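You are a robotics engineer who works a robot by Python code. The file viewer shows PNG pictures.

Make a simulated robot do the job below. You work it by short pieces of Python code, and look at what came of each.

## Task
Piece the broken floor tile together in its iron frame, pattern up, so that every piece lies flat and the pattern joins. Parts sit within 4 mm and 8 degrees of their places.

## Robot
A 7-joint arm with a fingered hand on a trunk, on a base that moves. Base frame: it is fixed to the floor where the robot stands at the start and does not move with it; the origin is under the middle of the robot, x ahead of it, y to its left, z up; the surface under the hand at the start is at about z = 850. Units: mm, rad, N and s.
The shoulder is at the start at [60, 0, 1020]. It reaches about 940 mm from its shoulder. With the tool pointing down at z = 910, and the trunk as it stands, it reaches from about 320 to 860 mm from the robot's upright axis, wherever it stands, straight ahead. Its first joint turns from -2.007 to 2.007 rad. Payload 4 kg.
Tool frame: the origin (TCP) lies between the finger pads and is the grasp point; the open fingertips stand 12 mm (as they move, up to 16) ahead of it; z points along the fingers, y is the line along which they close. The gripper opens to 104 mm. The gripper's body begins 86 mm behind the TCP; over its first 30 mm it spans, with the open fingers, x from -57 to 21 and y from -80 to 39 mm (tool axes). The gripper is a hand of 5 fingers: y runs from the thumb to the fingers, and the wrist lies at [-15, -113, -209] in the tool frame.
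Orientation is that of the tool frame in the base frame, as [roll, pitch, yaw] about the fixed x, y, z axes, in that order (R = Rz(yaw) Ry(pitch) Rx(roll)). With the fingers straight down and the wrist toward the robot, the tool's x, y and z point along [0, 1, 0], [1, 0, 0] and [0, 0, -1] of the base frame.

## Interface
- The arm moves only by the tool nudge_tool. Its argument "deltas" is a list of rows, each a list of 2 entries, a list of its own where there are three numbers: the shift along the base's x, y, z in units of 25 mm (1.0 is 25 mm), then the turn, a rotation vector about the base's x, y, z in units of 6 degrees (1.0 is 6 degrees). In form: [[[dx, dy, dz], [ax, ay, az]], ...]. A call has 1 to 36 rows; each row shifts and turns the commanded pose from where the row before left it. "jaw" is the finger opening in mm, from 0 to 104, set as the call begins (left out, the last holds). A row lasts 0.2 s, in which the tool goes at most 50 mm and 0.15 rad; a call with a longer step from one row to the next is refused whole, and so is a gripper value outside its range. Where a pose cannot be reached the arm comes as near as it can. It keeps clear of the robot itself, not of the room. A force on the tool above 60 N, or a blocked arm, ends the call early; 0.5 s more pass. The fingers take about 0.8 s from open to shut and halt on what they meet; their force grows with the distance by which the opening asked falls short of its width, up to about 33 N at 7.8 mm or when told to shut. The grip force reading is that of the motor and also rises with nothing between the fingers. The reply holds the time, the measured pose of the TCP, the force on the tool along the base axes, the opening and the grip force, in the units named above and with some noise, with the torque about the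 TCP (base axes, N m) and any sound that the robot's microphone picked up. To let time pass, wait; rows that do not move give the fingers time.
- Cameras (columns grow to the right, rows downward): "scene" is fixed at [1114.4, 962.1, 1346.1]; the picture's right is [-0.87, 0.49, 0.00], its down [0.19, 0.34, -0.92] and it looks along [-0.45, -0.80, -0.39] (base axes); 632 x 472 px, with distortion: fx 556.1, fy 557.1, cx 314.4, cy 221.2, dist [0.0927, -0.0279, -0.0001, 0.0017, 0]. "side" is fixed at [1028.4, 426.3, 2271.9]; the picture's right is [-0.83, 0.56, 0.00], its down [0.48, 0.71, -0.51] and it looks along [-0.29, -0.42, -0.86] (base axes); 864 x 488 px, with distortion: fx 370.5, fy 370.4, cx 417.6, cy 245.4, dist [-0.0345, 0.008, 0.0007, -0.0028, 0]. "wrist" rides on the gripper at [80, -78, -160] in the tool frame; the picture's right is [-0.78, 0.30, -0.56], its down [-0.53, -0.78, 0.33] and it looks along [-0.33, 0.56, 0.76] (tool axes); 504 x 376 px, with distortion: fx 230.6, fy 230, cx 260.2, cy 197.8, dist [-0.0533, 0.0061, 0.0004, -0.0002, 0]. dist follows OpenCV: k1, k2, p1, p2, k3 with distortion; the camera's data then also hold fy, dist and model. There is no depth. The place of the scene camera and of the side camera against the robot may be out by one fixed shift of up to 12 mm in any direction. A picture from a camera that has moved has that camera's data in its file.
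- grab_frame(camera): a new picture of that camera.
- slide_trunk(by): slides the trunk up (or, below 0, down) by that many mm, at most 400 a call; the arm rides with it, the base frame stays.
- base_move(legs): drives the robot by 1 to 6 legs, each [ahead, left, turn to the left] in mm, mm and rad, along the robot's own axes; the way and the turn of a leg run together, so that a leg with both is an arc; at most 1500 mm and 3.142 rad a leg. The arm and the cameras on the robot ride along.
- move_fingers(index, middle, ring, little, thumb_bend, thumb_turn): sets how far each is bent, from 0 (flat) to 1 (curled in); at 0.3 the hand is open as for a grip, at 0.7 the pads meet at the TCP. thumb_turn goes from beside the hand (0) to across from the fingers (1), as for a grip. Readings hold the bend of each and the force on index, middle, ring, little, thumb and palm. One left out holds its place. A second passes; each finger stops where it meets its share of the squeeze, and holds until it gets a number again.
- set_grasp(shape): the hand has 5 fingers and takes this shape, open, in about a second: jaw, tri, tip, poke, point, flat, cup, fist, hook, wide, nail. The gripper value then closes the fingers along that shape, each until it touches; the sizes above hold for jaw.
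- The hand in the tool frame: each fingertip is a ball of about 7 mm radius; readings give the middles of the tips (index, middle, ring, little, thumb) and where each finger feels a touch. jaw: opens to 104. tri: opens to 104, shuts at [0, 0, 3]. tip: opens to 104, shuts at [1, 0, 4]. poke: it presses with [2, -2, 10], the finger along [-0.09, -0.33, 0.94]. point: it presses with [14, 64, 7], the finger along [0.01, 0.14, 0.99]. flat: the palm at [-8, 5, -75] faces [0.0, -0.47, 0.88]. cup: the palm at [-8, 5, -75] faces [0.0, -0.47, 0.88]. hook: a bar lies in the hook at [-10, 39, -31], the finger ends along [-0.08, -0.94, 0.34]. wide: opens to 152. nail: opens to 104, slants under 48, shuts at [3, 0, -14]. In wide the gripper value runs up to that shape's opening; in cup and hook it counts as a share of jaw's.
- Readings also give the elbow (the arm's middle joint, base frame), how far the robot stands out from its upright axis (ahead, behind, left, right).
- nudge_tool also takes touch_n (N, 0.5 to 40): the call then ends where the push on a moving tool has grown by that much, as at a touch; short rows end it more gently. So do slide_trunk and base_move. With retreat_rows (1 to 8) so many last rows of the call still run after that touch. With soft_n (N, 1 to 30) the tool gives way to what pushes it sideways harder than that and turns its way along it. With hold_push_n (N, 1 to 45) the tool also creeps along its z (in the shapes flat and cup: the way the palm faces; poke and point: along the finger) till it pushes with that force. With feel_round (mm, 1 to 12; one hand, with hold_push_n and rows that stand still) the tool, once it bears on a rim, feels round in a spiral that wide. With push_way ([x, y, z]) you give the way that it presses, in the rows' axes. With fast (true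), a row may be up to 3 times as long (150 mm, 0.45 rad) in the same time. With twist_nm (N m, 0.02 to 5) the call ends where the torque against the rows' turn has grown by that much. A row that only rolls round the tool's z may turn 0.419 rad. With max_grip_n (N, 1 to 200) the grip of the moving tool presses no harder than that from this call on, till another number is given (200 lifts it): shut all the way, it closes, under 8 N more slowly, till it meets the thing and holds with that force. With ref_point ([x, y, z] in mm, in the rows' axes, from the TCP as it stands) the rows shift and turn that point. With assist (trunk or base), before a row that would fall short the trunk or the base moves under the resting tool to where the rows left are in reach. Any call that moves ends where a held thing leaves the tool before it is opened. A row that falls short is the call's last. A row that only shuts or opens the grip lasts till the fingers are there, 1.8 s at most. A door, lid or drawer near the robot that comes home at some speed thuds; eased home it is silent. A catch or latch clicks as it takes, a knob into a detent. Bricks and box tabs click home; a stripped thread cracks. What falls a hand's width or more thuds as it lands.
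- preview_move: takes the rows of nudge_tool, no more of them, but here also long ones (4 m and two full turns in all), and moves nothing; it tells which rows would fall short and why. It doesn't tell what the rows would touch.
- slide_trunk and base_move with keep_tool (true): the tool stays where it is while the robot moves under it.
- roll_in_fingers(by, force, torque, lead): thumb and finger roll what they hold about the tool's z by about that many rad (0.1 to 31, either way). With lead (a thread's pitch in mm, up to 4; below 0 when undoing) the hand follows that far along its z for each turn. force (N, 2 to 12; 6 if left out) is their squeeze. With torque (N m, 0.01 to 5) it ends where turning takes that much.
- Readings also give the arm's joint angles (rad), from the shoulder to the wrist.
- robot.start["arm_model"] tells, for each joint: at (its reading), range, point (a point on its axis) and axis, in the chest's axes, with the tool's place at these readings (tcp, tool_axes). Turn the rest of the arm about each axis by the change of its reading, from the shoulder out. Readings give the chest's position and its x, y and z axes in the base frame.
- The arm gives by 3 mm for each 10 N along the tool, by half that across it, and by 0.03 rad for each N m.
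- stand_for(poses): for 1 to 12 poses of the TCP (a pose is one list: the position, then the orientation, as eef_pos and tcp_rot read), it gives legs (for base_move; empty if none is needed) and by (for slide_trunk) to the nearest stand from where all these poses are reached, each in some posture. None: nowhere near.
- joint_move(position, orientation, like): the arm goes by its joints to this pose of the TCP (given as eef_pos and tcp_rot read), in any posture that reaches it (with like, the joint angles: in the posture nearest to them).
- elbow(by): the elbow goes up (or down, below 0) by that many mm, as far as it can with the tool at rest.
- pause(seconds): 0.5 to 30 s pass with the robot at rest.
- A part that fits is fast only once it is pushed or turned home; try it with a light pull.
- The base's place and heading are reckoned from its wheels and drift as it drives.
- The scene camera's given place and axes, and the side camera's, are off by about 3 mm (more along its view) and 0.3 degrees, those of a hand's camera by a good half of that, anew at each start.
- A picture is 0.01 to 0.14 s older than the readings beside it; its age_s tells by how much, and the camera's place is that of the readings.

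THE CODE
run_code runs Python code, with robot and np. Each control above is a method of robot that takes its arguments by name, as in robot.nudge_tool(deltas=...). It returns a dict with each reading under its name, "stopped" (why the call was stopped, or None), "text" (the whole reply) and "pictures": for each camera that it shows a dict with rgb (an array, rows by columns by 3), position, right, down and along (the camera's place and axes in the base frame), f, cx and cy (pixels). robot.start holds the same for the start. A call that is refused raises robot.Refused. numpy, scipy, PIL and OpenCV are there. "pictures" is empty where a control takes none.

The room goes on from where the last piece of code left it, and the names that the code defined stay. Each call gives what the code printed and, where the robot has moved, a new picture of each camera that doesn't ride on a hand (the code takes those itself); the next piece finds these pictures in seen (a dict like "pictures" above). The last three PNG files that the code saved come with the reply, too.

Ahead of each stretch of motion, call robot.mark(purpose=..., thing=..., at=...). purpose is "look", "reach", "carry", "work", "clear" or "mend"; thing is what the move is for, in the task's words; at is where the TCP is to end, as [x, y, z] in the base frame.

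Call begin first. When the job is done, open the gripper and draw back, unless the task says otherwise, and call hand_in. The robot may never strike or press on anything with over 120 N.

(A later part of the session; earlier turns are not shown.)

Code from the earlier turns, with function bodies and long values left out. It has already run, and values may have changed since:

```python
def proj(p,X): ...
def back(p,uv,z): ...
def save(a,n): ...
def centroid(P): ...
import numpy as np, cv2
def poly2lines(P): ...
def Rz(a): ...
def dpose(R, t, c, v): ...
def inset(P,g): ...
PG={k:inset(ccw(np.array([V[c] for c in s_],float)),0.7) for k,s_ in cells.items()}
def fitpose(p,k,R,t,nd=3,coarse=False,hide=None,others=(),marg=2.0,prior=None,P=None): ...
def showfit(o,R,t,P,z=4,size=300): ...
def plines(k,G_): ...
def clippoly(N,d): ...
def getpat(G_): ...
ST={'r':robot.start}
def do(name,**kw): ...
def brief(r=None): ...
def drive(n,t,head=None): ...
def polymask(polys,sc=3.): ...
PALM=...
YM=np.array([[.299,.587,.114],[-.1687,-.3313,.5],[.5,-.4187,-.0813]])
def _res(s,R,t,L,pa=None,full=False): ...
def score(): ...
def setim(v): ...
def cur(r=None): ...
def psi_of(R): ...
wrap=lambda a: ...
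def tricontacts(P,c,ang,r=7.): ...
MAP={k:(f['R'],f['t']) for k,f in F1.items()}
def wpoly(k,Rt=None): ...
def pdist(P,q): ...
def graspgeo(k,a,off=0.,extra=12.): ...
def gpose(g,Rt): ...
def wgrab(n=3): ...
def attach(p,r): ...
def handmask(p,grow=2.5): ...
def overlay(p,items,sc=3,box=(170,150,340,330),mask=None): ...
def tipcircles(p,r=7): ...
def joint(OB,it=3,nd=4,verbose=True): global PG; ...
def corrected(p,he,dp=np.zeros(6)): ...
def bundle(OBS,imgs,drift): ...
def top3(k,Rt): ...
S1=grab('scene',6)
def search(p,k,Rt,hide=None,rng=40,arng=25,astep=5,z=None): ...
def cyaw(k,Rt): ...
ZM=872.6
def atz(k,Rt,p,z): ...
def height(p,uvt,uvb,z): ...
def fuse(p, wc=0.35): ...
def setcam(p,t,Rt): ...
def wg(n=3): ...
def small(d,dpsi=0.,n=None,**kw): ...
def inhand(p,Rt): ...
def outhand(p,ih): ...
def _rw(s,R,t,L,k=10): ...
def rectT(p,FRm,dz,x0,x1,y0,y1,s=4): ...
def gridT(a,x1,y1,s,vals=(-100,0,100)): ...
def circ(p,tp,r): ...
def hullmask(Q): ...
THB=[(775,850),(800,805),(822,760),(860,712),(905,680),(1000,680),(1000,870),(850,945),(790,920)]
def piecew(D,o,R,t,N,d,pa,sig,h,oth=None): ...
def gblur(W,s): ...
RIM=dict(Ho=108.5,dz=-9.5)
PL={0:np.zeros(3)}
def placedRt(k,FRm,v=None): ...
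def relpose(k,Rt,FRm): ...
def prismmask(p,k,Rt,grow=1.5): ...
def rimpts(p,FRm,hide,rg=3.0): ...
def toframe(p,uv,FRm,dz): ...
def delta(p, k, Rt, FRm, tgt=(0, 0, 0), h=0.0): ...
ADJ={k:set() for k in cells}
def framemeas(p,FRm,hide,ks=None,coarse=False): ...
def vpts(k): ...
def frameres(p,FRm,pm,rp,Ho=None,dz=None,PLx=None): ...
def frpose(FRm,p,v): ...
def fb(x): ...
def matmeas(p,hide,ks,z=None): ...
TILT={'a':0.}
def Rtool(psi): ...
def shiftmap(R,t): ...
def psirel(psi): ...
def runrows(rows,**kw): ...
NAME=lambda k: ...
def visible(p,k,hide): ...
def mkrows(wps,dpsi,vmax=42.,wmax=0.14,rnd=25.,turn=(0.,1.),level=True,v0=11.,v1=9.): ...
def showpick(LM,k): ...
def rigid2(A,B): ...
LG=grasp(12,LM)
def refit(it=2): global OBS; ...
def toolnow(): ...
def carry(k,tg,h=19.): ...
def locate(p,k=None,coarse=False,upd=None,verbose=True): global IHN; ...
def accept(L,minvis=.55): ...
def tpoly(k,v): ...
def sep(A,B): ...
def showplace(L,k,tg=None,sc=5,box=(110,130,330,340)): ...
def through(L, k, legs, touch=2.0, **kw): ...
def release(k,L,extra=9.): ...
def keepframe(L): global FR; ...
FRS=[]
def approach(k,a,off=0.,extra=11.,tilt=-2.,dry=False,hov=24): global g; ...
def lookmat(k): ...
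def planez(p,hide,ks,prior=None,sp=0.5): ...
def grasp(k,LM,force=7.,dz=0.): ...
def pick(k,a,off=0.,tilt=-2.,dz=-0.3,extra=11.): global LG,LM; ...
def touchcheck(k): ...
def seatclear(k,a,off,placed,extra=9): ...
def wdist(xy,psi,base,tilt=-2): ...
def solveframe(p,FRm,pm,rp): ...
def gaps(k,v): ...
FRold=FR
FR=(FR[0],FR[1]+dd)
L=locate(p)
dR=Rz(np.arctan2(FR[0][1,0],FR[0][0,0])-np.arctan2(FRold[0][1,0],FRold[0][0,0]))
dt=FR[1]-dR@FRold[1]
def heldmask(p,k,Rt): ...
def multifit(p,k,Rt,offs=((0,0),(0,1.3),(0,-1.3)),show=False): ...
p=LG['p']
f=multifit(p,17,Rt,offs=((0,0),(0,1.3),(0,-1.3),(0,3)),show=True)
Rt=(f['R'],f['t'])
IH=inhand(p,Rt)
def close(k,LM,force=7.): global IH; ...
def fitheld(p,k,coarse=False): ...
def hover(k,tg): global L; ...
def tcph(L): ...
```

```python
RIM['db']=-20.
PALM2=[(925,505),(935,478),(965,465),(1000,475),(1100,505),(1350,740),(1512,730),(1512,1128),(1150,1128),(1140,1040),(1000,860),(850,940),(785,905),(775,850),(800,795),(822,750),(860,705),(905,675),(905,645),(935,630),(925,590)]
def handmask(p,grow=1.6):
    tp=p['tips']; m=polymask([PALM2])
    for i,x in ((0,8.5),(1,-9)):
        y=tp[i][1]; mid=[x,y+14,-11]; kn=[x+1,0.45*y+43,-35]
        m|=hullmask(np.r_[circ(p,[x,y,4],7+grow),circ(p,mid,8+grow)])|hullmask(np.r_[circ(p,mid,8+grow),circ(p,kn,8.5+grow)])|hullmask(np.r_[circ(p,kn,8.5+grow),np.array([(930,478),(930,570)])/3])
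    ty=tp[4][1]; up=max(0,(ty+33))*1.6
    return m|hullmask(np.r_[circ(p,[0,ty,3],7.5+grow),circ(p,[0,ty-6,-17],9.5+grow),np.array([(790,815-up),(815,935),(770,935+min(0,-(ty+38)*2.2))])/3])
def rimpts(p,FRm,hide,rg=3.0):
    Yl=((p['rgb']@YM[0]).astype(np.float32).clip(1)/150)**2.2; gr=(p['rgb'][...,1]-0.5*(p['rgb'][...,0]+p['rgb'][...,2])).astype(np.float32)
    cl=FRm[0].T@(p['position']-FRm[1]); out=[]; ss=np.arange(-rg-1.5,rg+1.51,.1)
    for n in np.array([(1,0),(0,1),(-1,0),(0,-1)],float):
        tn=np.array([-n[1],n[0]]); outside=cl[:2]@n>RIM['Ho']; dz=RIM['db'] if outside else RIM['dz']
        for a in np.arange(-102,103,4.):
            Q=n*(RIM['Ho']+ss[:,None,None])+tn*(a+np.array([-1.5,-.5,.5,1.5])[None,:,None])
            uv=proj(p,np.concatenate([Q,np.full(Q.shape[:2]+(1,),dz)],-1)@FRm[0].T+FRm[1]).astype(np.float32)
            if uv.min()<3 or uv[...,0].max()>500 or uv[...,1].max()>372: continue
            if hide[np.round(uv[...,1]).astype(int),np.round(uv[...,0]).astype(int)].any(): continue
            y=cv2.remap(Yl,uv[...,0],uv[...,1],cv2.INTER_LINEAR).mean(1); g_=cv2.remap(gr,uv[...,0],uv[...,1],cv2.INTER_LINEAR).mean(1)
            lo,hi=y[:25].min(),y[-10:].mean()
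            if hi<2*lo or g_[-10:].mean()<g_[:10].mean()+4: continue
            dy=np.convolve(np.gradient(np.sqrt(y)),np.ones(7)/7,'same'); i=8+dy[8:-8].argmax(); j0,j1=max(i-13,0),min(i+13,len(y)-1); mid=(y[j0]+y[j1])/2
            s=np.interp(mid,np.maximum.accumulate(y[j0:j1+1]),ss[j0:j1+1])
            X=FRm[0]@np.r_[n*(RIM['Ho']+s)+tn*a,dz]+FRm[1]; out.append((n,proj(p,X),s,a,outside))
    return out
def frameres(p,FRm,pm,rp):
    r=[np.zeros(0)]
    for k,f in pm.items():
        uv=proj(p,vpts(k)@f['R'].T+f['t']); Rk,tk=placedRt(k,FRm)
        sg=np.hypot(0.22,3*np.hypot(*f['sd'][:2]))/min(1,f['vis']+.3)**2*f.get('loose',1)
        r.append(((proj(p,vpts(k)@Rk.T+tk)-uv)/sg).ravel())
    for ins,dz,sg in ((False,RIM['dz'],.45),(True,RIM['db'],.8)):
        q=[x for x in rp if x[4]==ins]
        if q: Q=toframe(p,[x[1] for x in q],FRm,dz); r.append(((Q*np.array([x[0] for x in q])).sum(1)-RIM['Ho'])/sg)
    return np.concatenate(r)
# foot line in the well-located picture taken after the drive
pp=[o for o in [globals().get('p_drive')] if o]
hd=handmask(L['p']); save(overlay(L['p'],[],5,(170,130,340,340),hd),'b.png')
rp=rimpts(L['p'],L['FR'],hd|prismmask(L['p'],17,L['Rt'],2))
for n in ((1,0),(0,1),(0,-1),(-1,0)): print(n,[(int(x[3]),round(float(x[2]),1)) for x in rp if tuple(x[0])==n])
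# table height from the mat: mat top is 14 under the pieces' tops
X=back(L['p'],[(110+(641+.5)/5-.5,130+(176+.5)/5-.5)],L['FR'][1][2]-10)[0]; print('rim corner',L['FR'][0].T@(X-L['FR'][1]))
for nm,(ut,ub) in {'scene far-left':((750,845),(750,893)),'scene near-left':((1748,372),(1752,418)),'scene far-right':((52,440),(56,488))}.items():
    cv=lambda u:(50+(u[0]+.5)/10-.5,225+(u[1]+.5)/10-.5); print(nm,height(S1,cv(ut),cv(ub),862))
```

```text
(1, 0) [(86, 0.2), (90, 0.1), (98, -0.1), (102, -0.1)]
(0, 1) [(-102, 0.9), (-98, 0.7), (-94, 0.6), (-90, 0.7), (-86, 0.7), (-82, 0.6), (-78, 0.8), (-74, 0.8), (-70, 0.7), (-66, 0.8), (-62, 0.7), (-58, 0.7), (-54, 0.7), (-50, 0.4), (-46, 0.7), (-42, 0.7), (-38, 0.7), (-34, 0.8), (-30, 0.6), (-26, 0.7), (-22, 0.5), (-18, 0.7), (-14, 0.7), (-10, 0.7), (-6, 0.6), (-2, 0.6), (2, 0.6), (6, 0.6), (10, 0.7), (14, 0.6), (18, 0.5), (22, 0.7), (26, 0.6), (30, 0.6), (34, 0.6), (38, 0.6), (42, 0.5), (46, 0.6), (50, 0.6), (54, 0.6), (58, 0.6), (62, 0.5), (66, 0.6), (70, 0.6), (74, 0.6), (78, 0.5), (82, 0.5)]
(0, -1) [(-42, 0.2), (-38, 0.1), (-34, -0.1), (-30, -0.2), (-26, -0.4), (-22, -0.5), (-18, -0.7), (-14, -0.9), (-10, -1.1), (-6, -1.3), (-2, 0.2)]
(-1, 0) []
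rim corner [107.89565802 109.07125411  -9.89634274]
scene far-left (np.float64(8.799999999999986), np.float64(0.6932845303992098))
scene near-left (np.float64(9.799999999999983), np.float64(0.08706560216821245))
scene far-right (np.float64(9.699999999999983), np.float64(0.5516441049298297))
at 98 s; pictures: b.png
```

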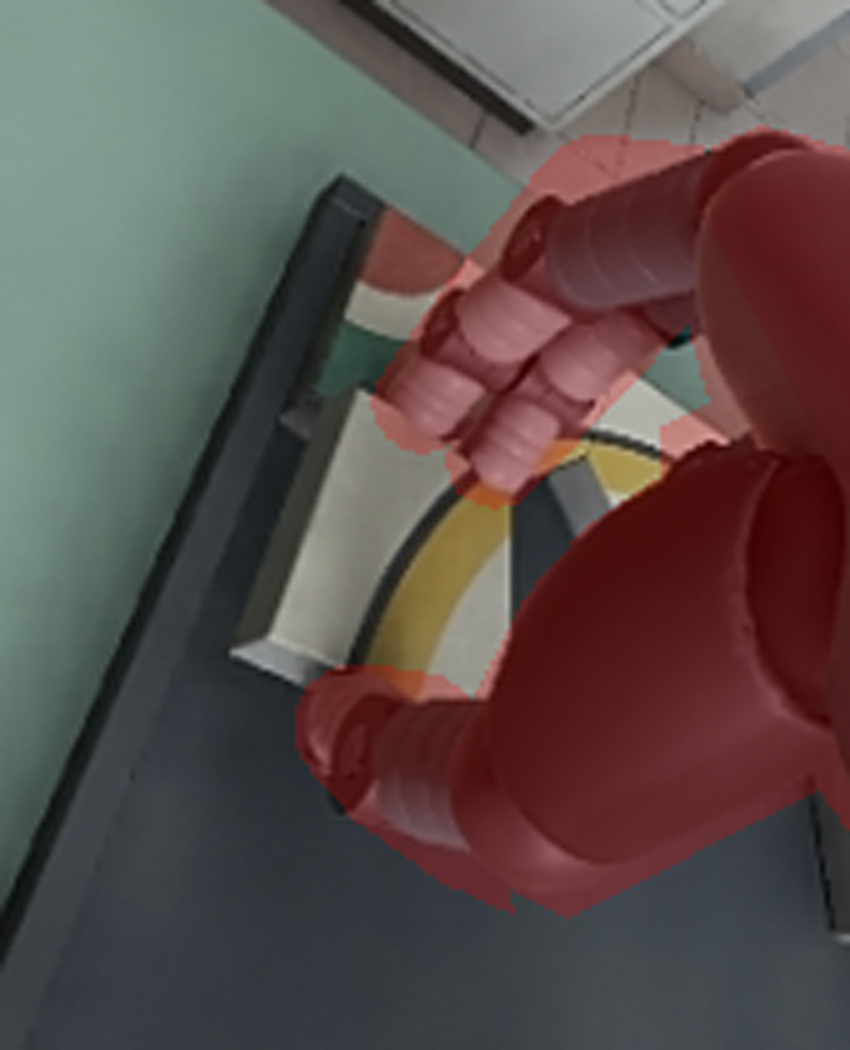

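```python
def rimpts(p,FRm,hide):
    Yl=((p['rgb']@YM[0]).astype(np.float32).clip(1)/150)**2.2; gr=(p['rgb'][...,1]-0.5*(p['rgb'][...,0]+p['rgb'][...,2])).astype(np.float32)
    cl=FRm[0].T@(p['position']-FRm[1]); out=[]; ss=np.arange(-4.5,4.51,.1); hide=hide.copy()
    for j in PL: hide|=prismmask(p,j,placedRt(j,FRm),0.3)
    for n in np.array([(1,0),(0,1),(-1,0),(0,-1)],float):
        tn=np.array([-n[1],n[0]]); outside=cl[:2]@n>RIM['Ho']; dz=RIM['db'] if outside else RIM['dz']
        for a in np.arange(-102,103,4.):
            Q=n*(RIM['Ho']+ss[:,None,None])+tn*(a+np.array([-1.5,-.5,.5,1.5])[None,:,None])
            uv=proj(p,np.concatenate([Q,np.full(Q.shape[:2]+(1,),dz)],-1)@FRm[0].T+FRm[1]).astype(np.float32)
            if uv.min()<3 or uv[...,0].max()>500 or uv[...,1].max()>372: continue
            if hide[np.round(uv[22:,:,1]).astype(int),np.round(uv[22:,:,0]).astype(int)].any(): continue
            y=cv2.remap(Yl,uv[...,0],uv[...,1],cv2.INTER_LINEAR).mean(1); g_=cv2.remap(gr,uv[...,0],uv[...,1],cv2.INTER_LINEAR).mean(1)
            lo,hi=y[20:45].min(),y[-10:].mean()
            if hi<2*lo or g_[-10:].mean()<g_[20:35].mean()+4: continue
            dy=np.convolve(np.gradient(np.sqrt(y)),np.ones(7)/7,'same'); i=25+dy[25:-12].argmax(); j0,j1=max(i-13,0),min(i+13,len(y)-1); mid=(y[j0]+y[j1])/2
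            s=np.interp(mid,np.maximum.accumulate(y[j0:j1+1]),ss[j0:j1+1])
            X=FRm[0]@np.r_[n*(RIM['Ho']+s)+tn*a,dz]+FRm[1]; out.append((n,proj(p,X),s,a,outside))
    return out
def framemeas(p,FRm,hide,ks=None,coarse=False):
    pm={}
    for k in (ks or PL):
        oth=[(PG[j],*placedRt(j,FRm)) for j in PL if j in ADJ[k]]
        f=fitpose(p,k,*placedRt(k,FRm),hide=hide,others=oth,marg=1.5,coarse=coarse)
        if f and f['n']>200:
            f['sd']=np.sqrt(np.diag(np.linalg.inv(f['H']+np.eye(3)*1e-6)))
            f['vis']=f['n']/max(cv2.contourArea(proj(p,top3(k,(f['R'],f['t']))).astype(np.float32)),1); pm[k]=f
    return pm,hide
FRS.pop(); L=locate(L['p'],17); keepframe(L)
def hB(L,z=14.0): return z-(tcph(L)-L['h'])
h=hB(L); print('release height',h)
r=through(L,17,[((-2.0,-0.6,0),17,1),((-1.8,-0.6,0),h,2),((-0.3,-0.4,0),h,1)],touch=1.5,max_grip_n=3.5)
L=locate(wg(),17); accept(L); keepframe(L); print(gaps(17,L['v']),'TCP over tops',tcph(L)); save(showplace(L,17),'a.png')
```

```text
in hand moved [ 0.54 -0.59  0.35] turned [0.3 0.3 0.1] rms 9.4
 frame fit [0.26 0.26 0.17] [ 0.0004 -0.0014  0.0021] rim pts 59 res 0.44
 placed 0: 0.4 -0.5 0.1d (e6 v0.2)
 held at [-3.39 -0.81] 0.06 h 20.4
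release height 11.08248918932268
{'eef_pos': [933.4, 57.8, 886.8], 'finger_gap': 40.4, 'contact_force': [-0.4, 0.2, 0.2], 'finger forces': [2.0, 1.6, 0.1, 0.0, 3.7, 0.0], 'touch': [[9.1, 23.3, 4.0], [-8.3, 21.5, 4.3], None, None, [0.7, -22.9, 3.0]]}
 in hand moved [ 0.41 -1.08  0.44] turned [ 0.1  0.4 -0.2] rms 10.0
 frame fit [-0.14 -0.02  0.1 ] [ 0.0002 -0.0007  0.0016] rim pts 57 res 0.2
 placed 0: 0.4 -0.4 -0.1d (e7 v0.2)
 held at [-2.17 -0.63] 0.3 h 11.41
{0: 3.2, 'left': 2.0} TCP over tops 14.441401071202689
at 99 s; pictures: scene, side, a.png
```

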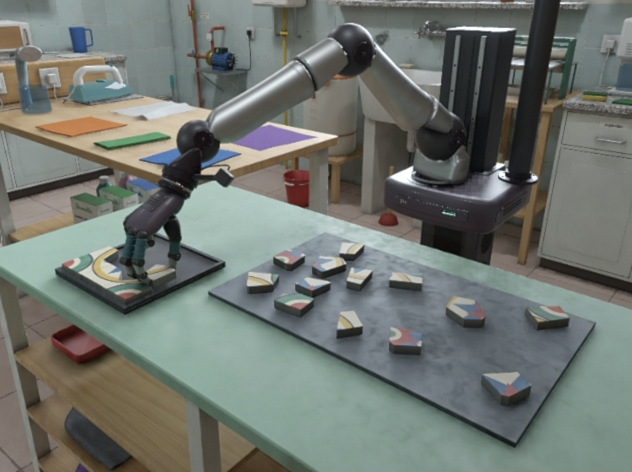

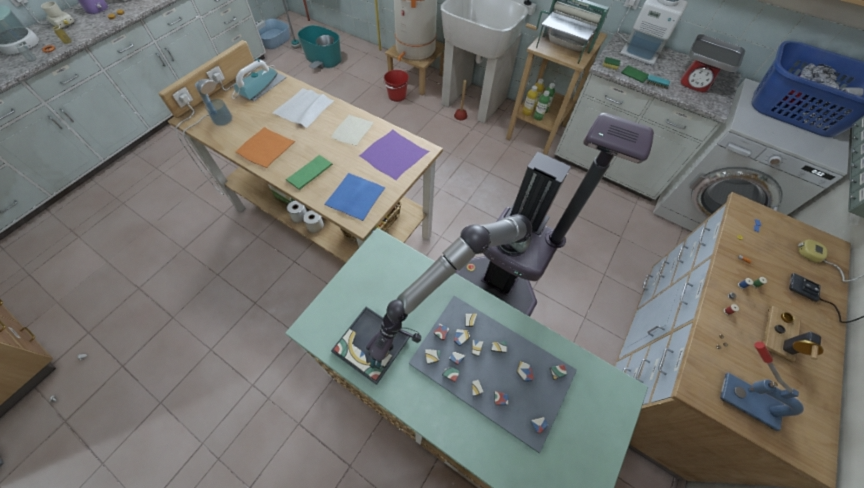

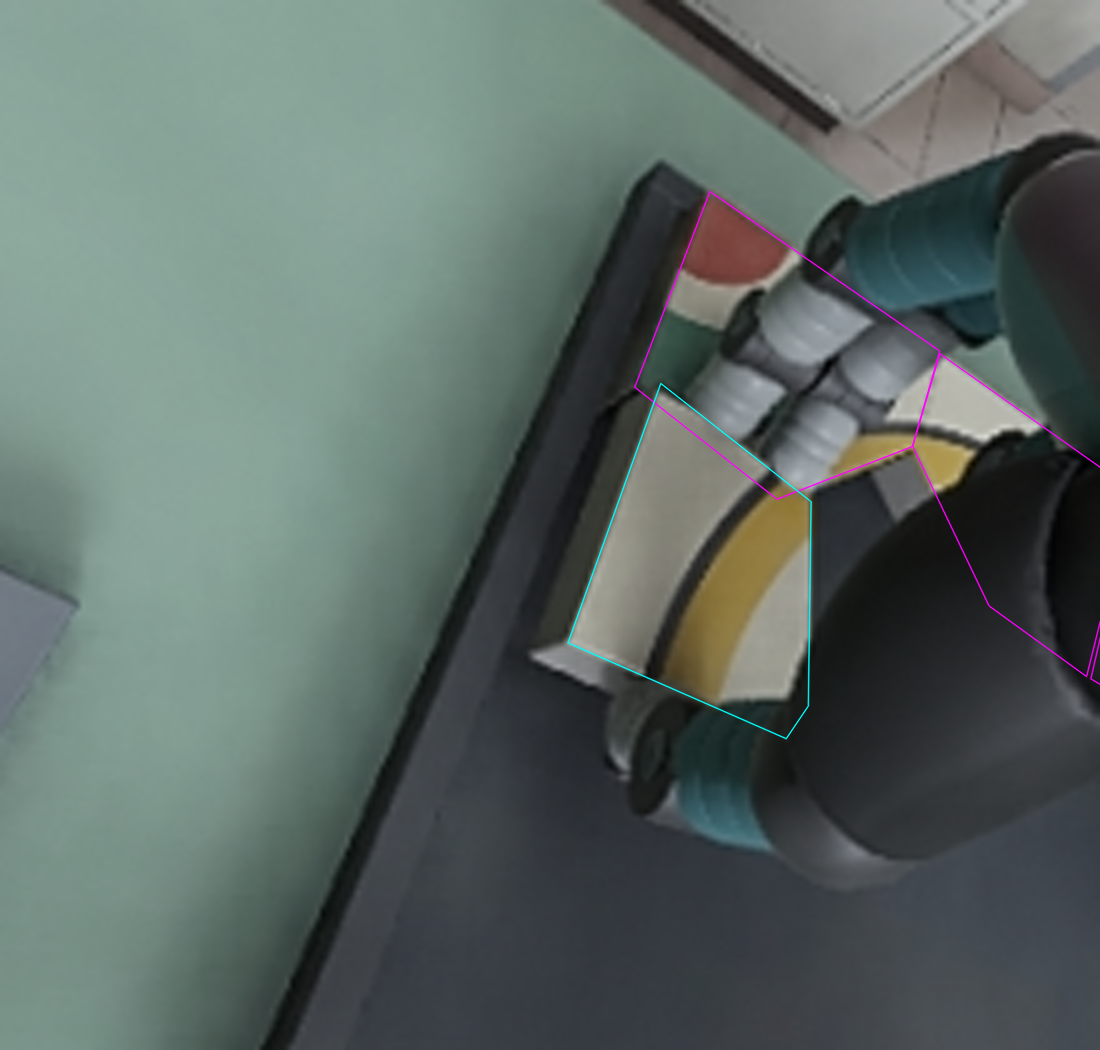

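```python
r=through(L,17,[((0.0,-0.3,0),hB(L,13.8),2)],touch=1.5)
L=locate(wg(),17); accept(L); keepframe(L); gp=gaps(17,L['v']); print(gp,'TCP over tops',tcph(L))
if np.abs(L['v'][:2]).max()<1.0 and gp['left']>0.8:
    L2=release(17,L); save(showplace(L2,17),'a.png'); print(ST['r']['text'][-150:])
```

```text
{'eef_pos': [936.1, 59.8, 886.0], 'finger_gap': 40.4, 'contact_force': [-0.5, 0.4, -0.3], 'finger forces': [1.9, 2.7, 0.1, 0.0, 3.7, 0.0], 'touch': [[8.7, 23.6, 4.7], [-8.6, 22.0, 6.7], None, None, [0.6, -23.2, 2.9]]}
 in hand moved [ 0.38 -1.11  0.43] turned [ 0.2  0.3 -0.2] rms 9.9
 frame fit [0.05 0.19 0.09] [-0.     -0.0005  0.0009] rim pts 56 res 0.14
 placed 0: 0.5 -0.4 -0.0d (e7 v0.2)
 held at [ 0.4  -0.41] -0.15 h 10.43
{0: 0.6, 'left': 1.8} TCP over tops 13.441170158544391
 frame fit [-0.15  0.18  0.29] [-0.0003 -0.0005  0.0008] rim pts 56 res 0.17
 placed 0: 0.3 -0.3 0.2d (e9 v0.4); 17: 0.6 -2.0 -0.2d (e7 v0.9)
 release shift [ 0.16 -1.57] -0.1 {0: 0.2, 'left': 3.4}
6.0, 276.0, 276.0, 276.0]
chest position: [167.6, -57.9, 1019.9]
chest axes: [[0.9316, 0.3635, -0.0021], [-0.3635, 0.9316, 0.0], [0.002, 0.0008, 1.0]]
at 102 s; pictures: scene, side, a.png
```

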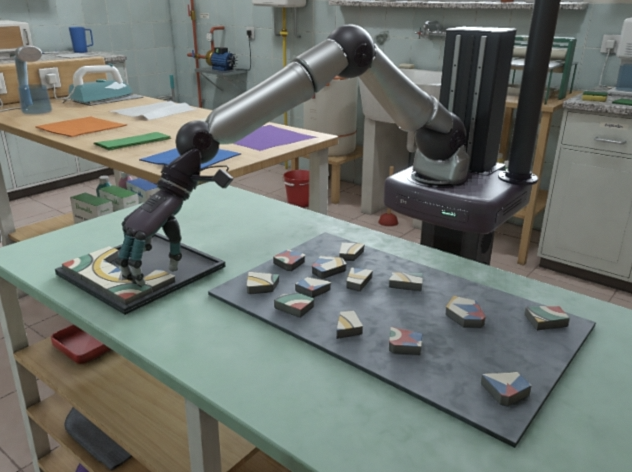

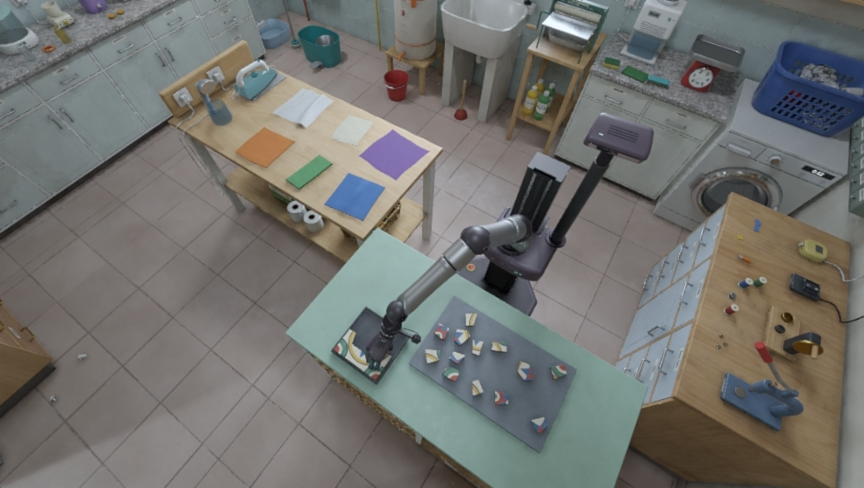

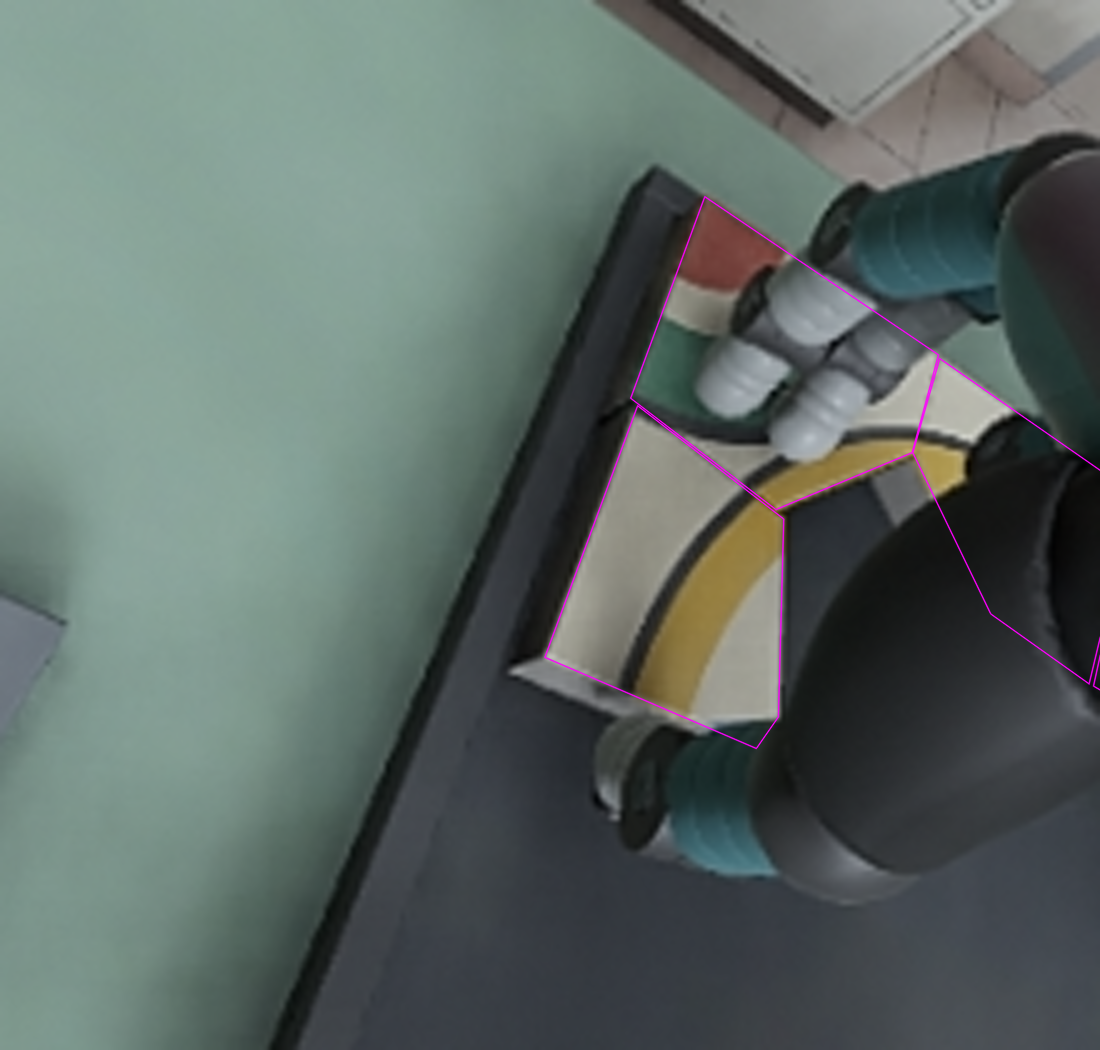

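```python
PL[17]=PL[17]-[0.3,-0.35,0]; keepframe(L2)
for a in (334,337,340):
    for off in (-2,-1,0): print(a,off,[(round(c[1]),round(c[3],1)) for c in graspgeo(13,a,off)['ct']],np.array(seatclear(13,a,off,list(PL))))
pick(13,337,-1,tilt=-1.2,dz=0.8)
```

```text
334 -2 [(-15, np.float64(8.8)), (-15, np.float64(9.1)), (-9, np.float64(5.1))] [-20.7 -20.7   1.6]
334 -1 [(-15, np.float64(7.8)), (-15, np.float64(10.2)), (-9, np.float64(4.1))] [-20.4 -20.7   0.6]
334 0 [(-15, np.float64(6.8)), (-15, np.float64(11.2)), (-9, np.float64(3.1))] [-19.5 -20.7  -0.4]
337 -2 [(-18, np.float64(6.6)), (-18, np.float64(11.0)), (-6, np.float64(7.2))] [-19.  -20.5   3.6]
337 -1 [(-18, np.float64(5.6)), (-18, np.float64(12.1)), (-6, np.float64(6.2))] [-18.2 -20.5   2.6]
337 0 [(-18, np.float64(4.5)), (-18, np.float64(13.1)), (-6, np.float64(5.2))] [-17.4 -20.5   1.6]
340 -2 [(-21, np.float64(4.4)), (-21, np.float64(13.0)), (-3, np.float64(9.2))] [-16.8 -20.4   5.5]
340 -1 [(-21, np.float64(3.3)), (-21, np.float64(14.0)), (-3, np.float64(8.2))] [-15.9 -20.4   4.5]
340 0 [(-21, np.float64(2.2)), (-21, np.float64(15.1)), (-3, np.float64(7.2))] [-15.1 -20.4   3.5]
piece 13 w 63.2 open 80.0 clear 53.9 turn -146 yaw -149
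would fall short: row 17, 18 (row 17: joint 6 at its end (1 is at the shoulder); short by 14.0 mm and 0.07 rad; another posture of the arm reaches the last pose; with assist the robot looks for a place from which the rows are in reach)
fingertips at the last pose, as now bent (base frame): [[520.0, 362.0, 870.0], [507.0, 372.0, 870.0], [518.0, 415.0, 930.0], [510.0, 423.0, 935.0], [555.0, 422.0, 869.0]]
at 102 s; pictures: scene, side
```

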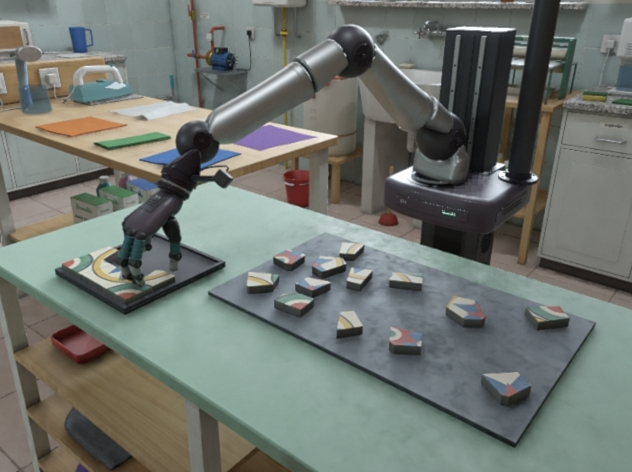

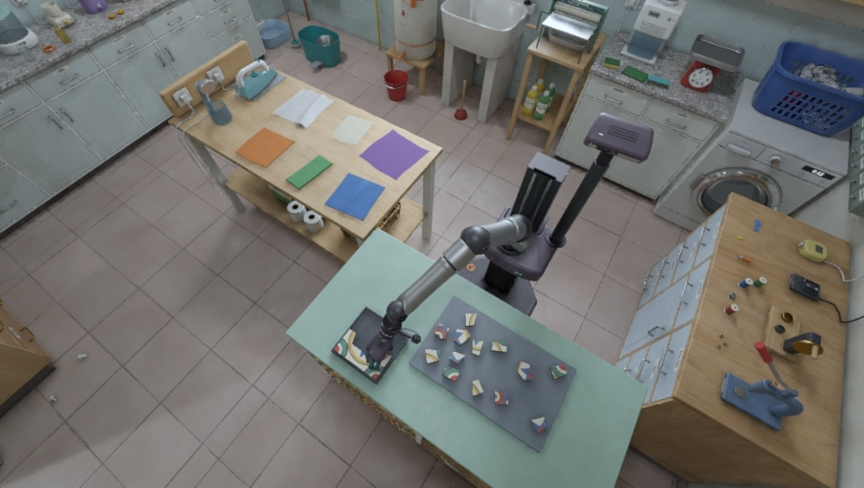

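```python
def prev(k,a,off,up,way=0,tilt=-2):
    g_=graspgeo(k,a,off); TILT['a']=np.radians(tilt); pg,psi=gpose(g_,MAP[k]); pg[2]=ZM+3-up; p,R=cur(); dpsi=psirel(psi)-psirel(psi_of(R))+way*2*np.pi
    zt=ZM+52-up; t=robot.preview_move(deltas=mkrows([np.r_[p[:2]+(pg[:2]-p[:2])*.05,zt],np.r_[pg[:2],zt],pg],dpsi,turn=(.03,.9),rnd=20,vmax=48,wmax=.148,v0=40,v1=40))['text']
    return round(np.degrees(dpsi)),t.split('\n')[0][:150]
for up in (40,70,100): print(up,prev(13,337,-1,up,0,-1.2),prev(13,337,-1,up,1,-1.2))
for k,a,off in [(15,356,0),(10,358,3),(14,258,0),(4,266,0),(3,4,0),(18,352,0),(2,0,-2),(11,88,2),(9,10,0),(5,6,0),(5,276,0),(6,358,2),(8,0,0)]: print(k,prev(k,a,off,70))
```

```text
40 (-146, 'every row is in reach') (214, 'every row is in reach')
70 (-146, 'every row is in reach') (214, 'every row is in reach')
100 (-146, 'every row is in reach') (214, 'every row is in reach')
15 (120, 'every row is in reach')
10 (-93, 'every row is in reach')
14 (-46, 'every row is in reach')
4 (-84, 'every row is in reach')
3 (2, 'every row is in reach')
18 (-31, 'every row is in reach')
2 (33, 'every row is in reach')
11 (7, 'every row is in reach')
9 (40, 'every row is in reach')
5 (-159, 'every row is in reach')
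5 (111, 'every row is in reach')
6 (-62, 'every row is in reach')
8 (-46, 'every row is in reach')
at 102 s; pictures: scene, side
```

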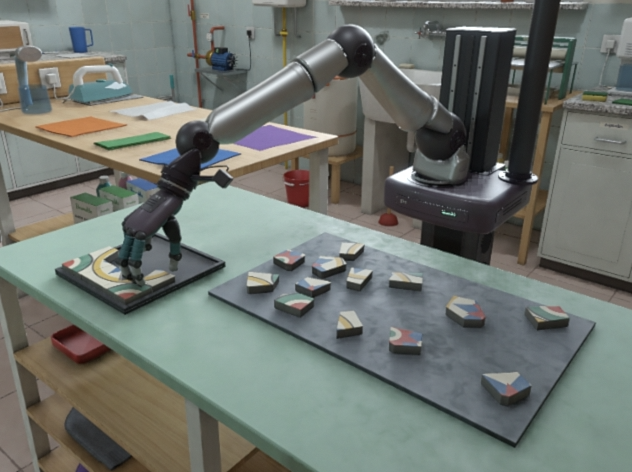

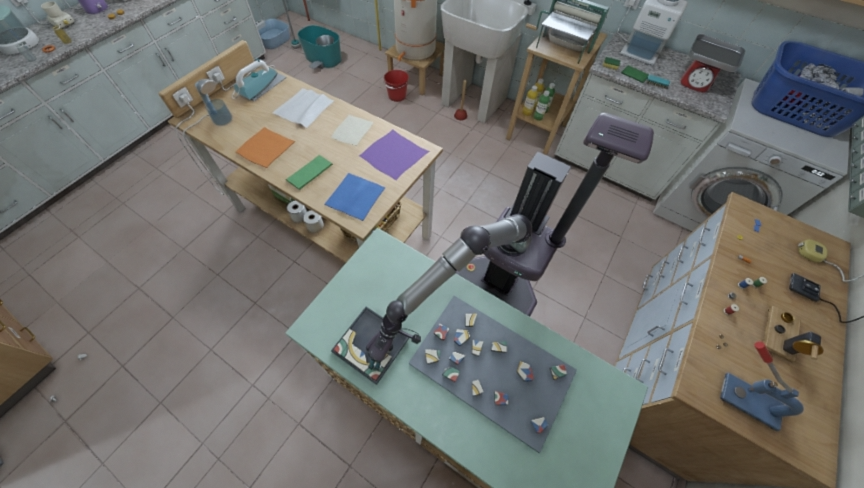

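```python
robot.mark(purpose='clear',thing=NAME(17),at=(np.array(ST['r']['eef_pos'])+[0,0,55]).tolist())
r=do('slide_trunk',by=55); brief()
L3=locate(wg(),upd=[17]); accept(L3)
pick(13,337,-1,tilt=-1.2,dz=0.8); brief()
```

```text
{'time': 102.9, 'eef_pos': [935.6, 58.2, 939.2], 'tcp_rot': [3.108, 0.002, 1.9], 'contact_force': [0.7, -1.3, 0.1], 'finger_gap': 54.5, 'grasp_force': 0.0, 'finger forces': [0.0, 0.0, 0.1, 0.0, 0.0, 0.0], 'joint angles': [0.269, 0.937, -0.068, 1.035, 0.415, 0.539, -0.538], 'robot x, y, heading': [170.8, -61.9, 0.366], 'chest position': [169.4, -58.0, 1075.2]}
 frame fit [-0.46 -0.52  0.28] [-0.0005 -0.001   0.0004] rim pts 62 res 0.37
 placed 0: 0.1 -0.2 0.1d (e8 v0.9); 1: 0.5 0.3 0.4d (e10 v0.7); 12: -0.6 1.3 -0.3d (e7 v0.4); 17: 0.4 -1.8 -0.1d (e6 v0.9)
piece 13 w 63.2 open 80.0 clear 53.9 turn -146 yaw -149
found 13 match 0.89 rms 5.4 moved [-3.8  4.1  0.   0.1]
 others [(2, [-2.8, 1.1]), (4, [-4.0, 2.6]), (5, [-3.4, 1.9]), (6, [-3.8, 2.4]), (8, [-4.0, 4.0]), (15, [-2.6, 2.4])] 
 plane 872.66 [[872.6, 0.5], [873.6, 0.6], [872.4, 0.7], [871.7, 0.6], [872.7, 0.6], [872.8, 0.5]]
 clear now 54.2
descend [ -4.4   5.2 -26.3] -0.0
{'finger_gap': 58.3, 'finger forces': [2.9, 2.7, 0.0, 0.0, 6.1, 0.0], 'mean force': [-0.07, -0.01, 0.14]}
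 at grip moved [ 2.   1.3 -0.8  1.7] rms 5.5 plane 871.82 4 TCP over top 2.46 touch [(0.5, -0.7), (0.6, -1.1), (0.6, -1.0)]
{'time': 111.7, 'eef_pos': [529.4, 399.4, 873.6], 'tcp_rot': [3.119, -0.001, -0.644], 'contact_force': [-0.2, -0.1, -0.6], 'finger_gap': 58.3, 'grasp_force': 6.9, 'finger forces': [2.9, 2.7, 0.0, 0.0, 6.1, 0.0], 'joint angles': [-0.833, 1.255, -0.667, 0.759, 0.539, 1.934, 2.953], 'robot x, y, heading': [170.9, -61.9, 0.366], 'chest position': [166.7, -55.8, 1076.1]}
at 112 s; pictures: scene, side, a.png
```

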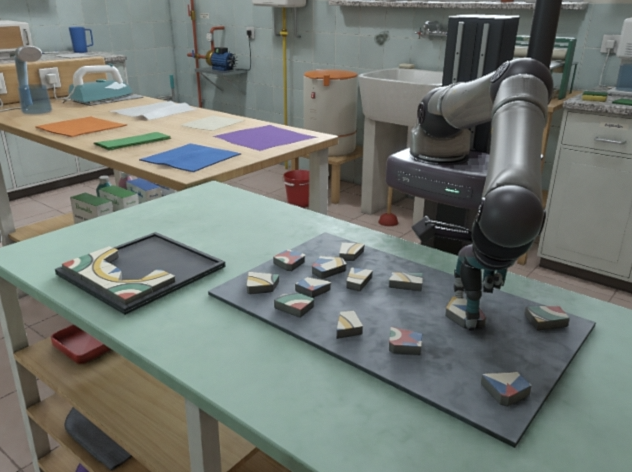

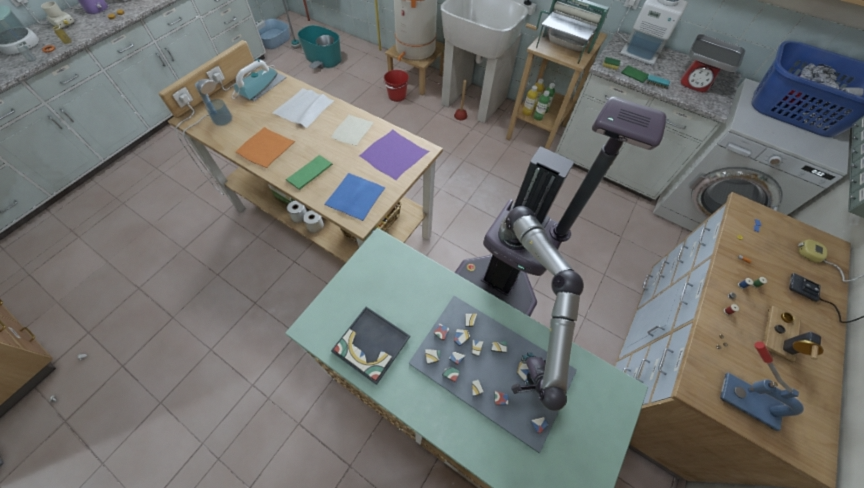

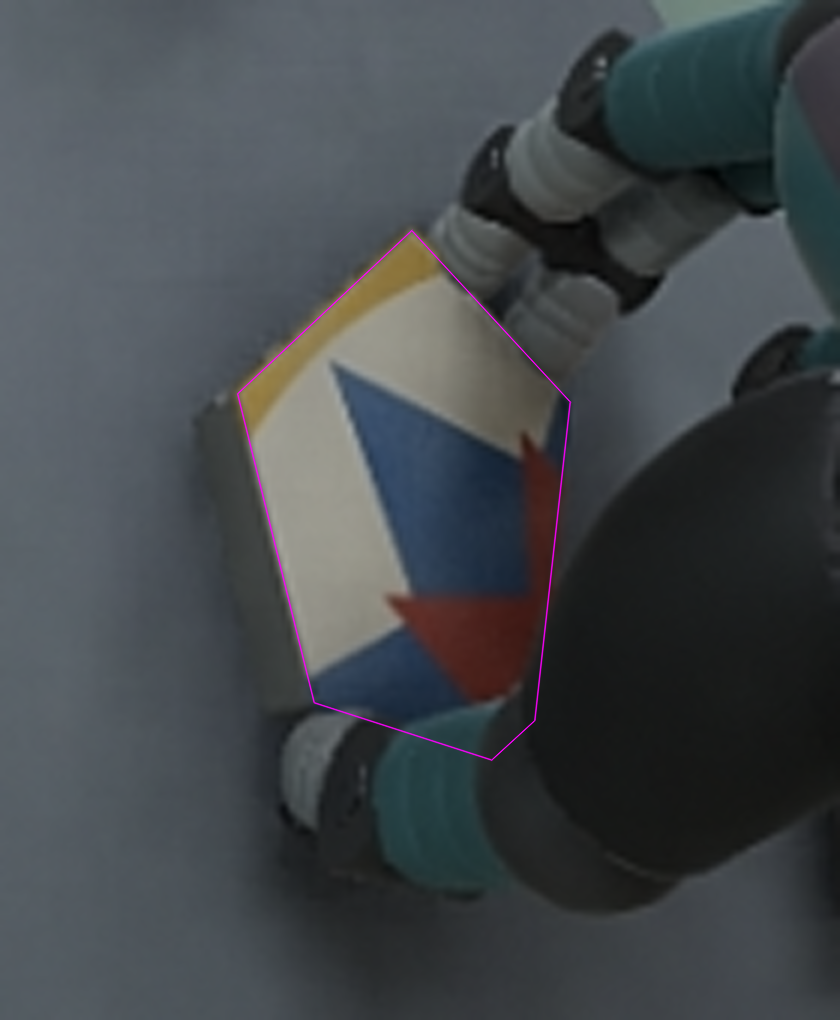

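```python
def entry(k,want=2.4):
    best=None
    for x in np.arange(-9,3.1,.25):
        for y in np.arange(-6,6.1,.25):
            A=tpoly(k,np.array([x,y,0.])); m=min(sep(A,tpoly(j,PL[j])) for j in PL if j!=k and sep(PG[k],PG[j])<8)
            c=-min(m,want)+0.08*np.hypot(x,y)
            if best is None or c<best[0]: best=(c,x,y)
    return (best[1],best[2],0.)
tg=entry(13); print(tg); hover(13,tg)
```

```text
(np.float64(-8.25), np.float64(-5.5), 0.0)
carry turn 124 to yaw -25
{'eef_pos': [956.2, 10.3, 893.9], 'finger_gap': 57.5, 'finger forces': [2.9, 2.7, 0.0, 0.0, 5.9, 0.1], 'joint angles': [0.29, 1.03, -0.044, 0.995, -0.093, 0.456, 0.204]}
 in hand moved [ 0.5  -0.22  0.28] turned [ 0.1 -1.6  0.1] rms 10.1
 frame fit [-0.96  0.57 -0.3 ] [0.0005 0.0026 0.003 ] rim pts 64 res 0.35
 placed 0: 0.2 -0.2 0.1d (e6 v1.0); 17: 0.4 -1.8 -0.1d (e8 v1.0); 12: -0.6 0.7 -0.7d (e6 v0.3); 16: -0.1 0.7 0.7d (e7 v0.5)
 held at [-7.38 -6.57] -0.23 h 19.2
{12: 1.1, 17: 3.7} {12: 2.5, 17: 2.4} TCP over tops 21.9
at 117 s; pictures: scene, side, a.png
```

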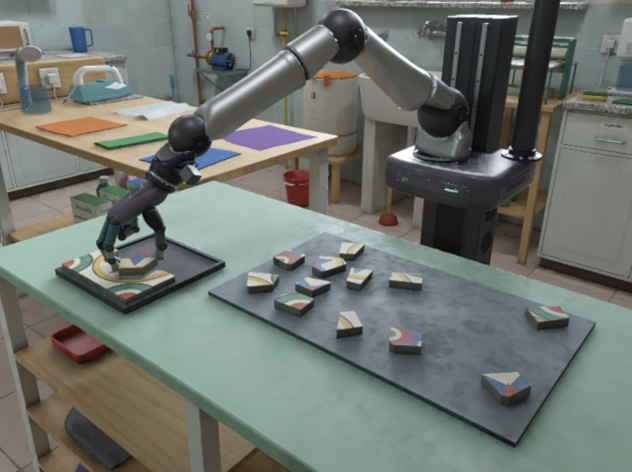

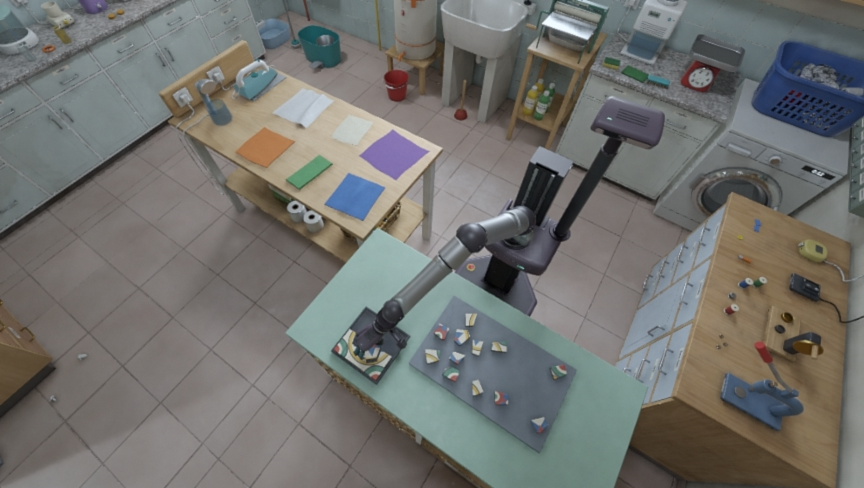

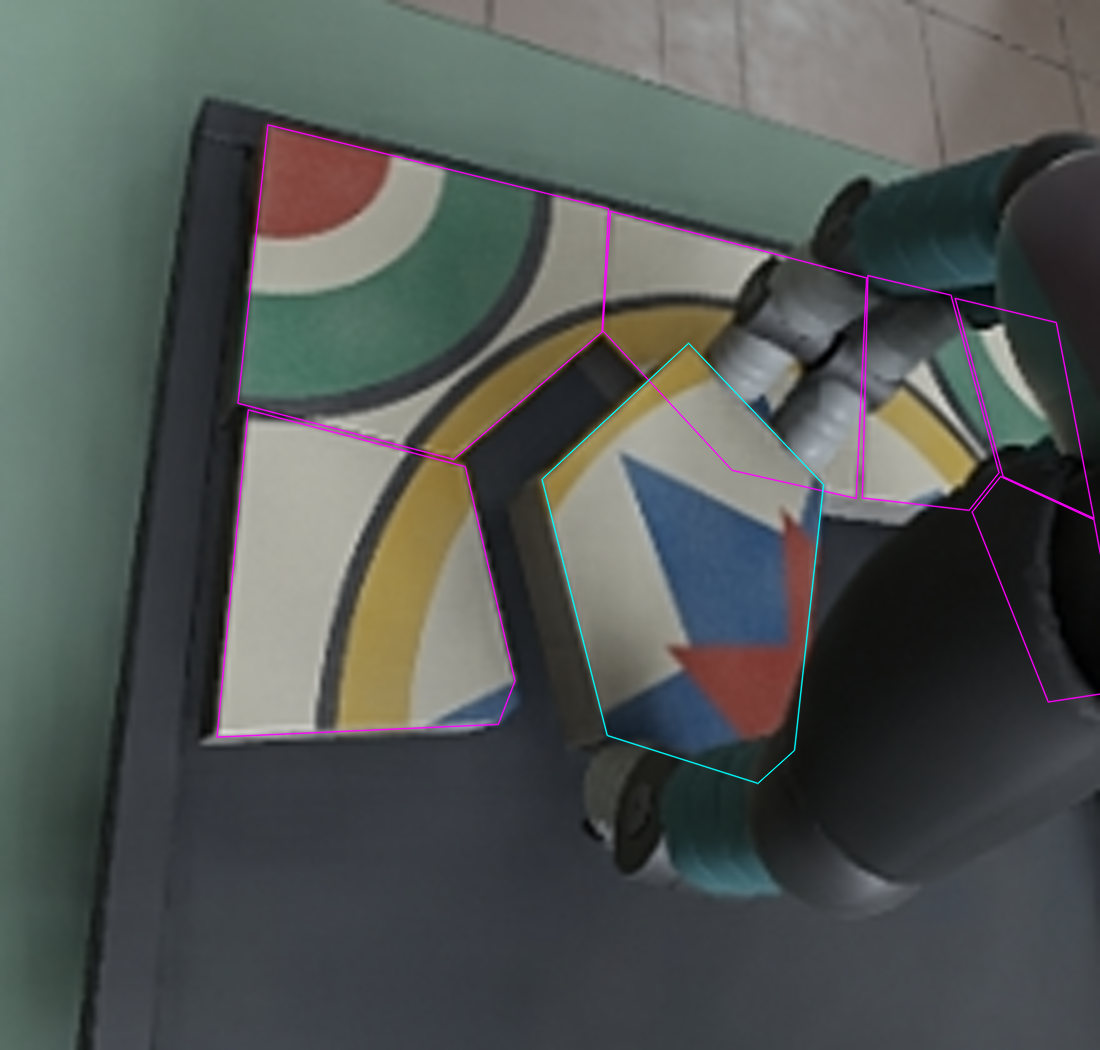

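```python
def insert(k,tg_in,tg_end,z=14.0,force=4.,upd=None,h=None):
    global L
    h=hB(L,z) if h is None else h; n=max(1,int(np.ceil(np.hypot(tg_in[0]-tg_end[0],tg_in[1]-tg_end[1])/4.5)))
    r=through(L,k,[(tg_in,17.5,1),(tg_in,h,2 if h>6 else 3),(tg_end,h,n)],touch=2.0,max_grip_n=force)
    L=locate(wg(),k,upd=upd); accept(L); keepframe(L); print(gaps(k,L['v']),'TCP over tops',round(tcph(L),1)); save(showplace(L,k),'a.png')
insert(13,(-8.25,-5.3,0),(0.0,0.5,0),upd=[17])
```

```text
{'eef_pos': [960.8, 20.8, 886.7], 'finger_gap': 58.2, 'contact_force': [0.6, 0.3, -0.6], 'finger forces': [2.0, 1.8, 0.1, 0.1, 3.6, 0.0], 'touch': [[10.4, 30.9, 5.0], [-7.2, 26.0, 4.5], None, None, [-0.1, -34.1, 3.3]]}
 in hand moved [ 0.12 -0.4   0.21] turned [ 0.5 -1.5 -0.3] rms 9.8
 frame fit [ 0.45 -0.11 -0.04] [-0.     -0.0005  0.001 ] rim pts 54 res 0.29
 placed 0: 0.2 -0.2 0.0d (e6 v1.0); 12: -0.4 0.5 -0.4d (e8 v0.3); 16: -0.0 0.7 1.1d (e14 v0.4); 17: 0.8 0.8 -0.1d (e7 v0.9)
 held at [-0.93  2.03] 0.14 h 11.93
{0: 0.2, 12: 1.9, 17: -0.6} TCP over tops 14.6
at 118 s; pictures: scene, side, a.png
```

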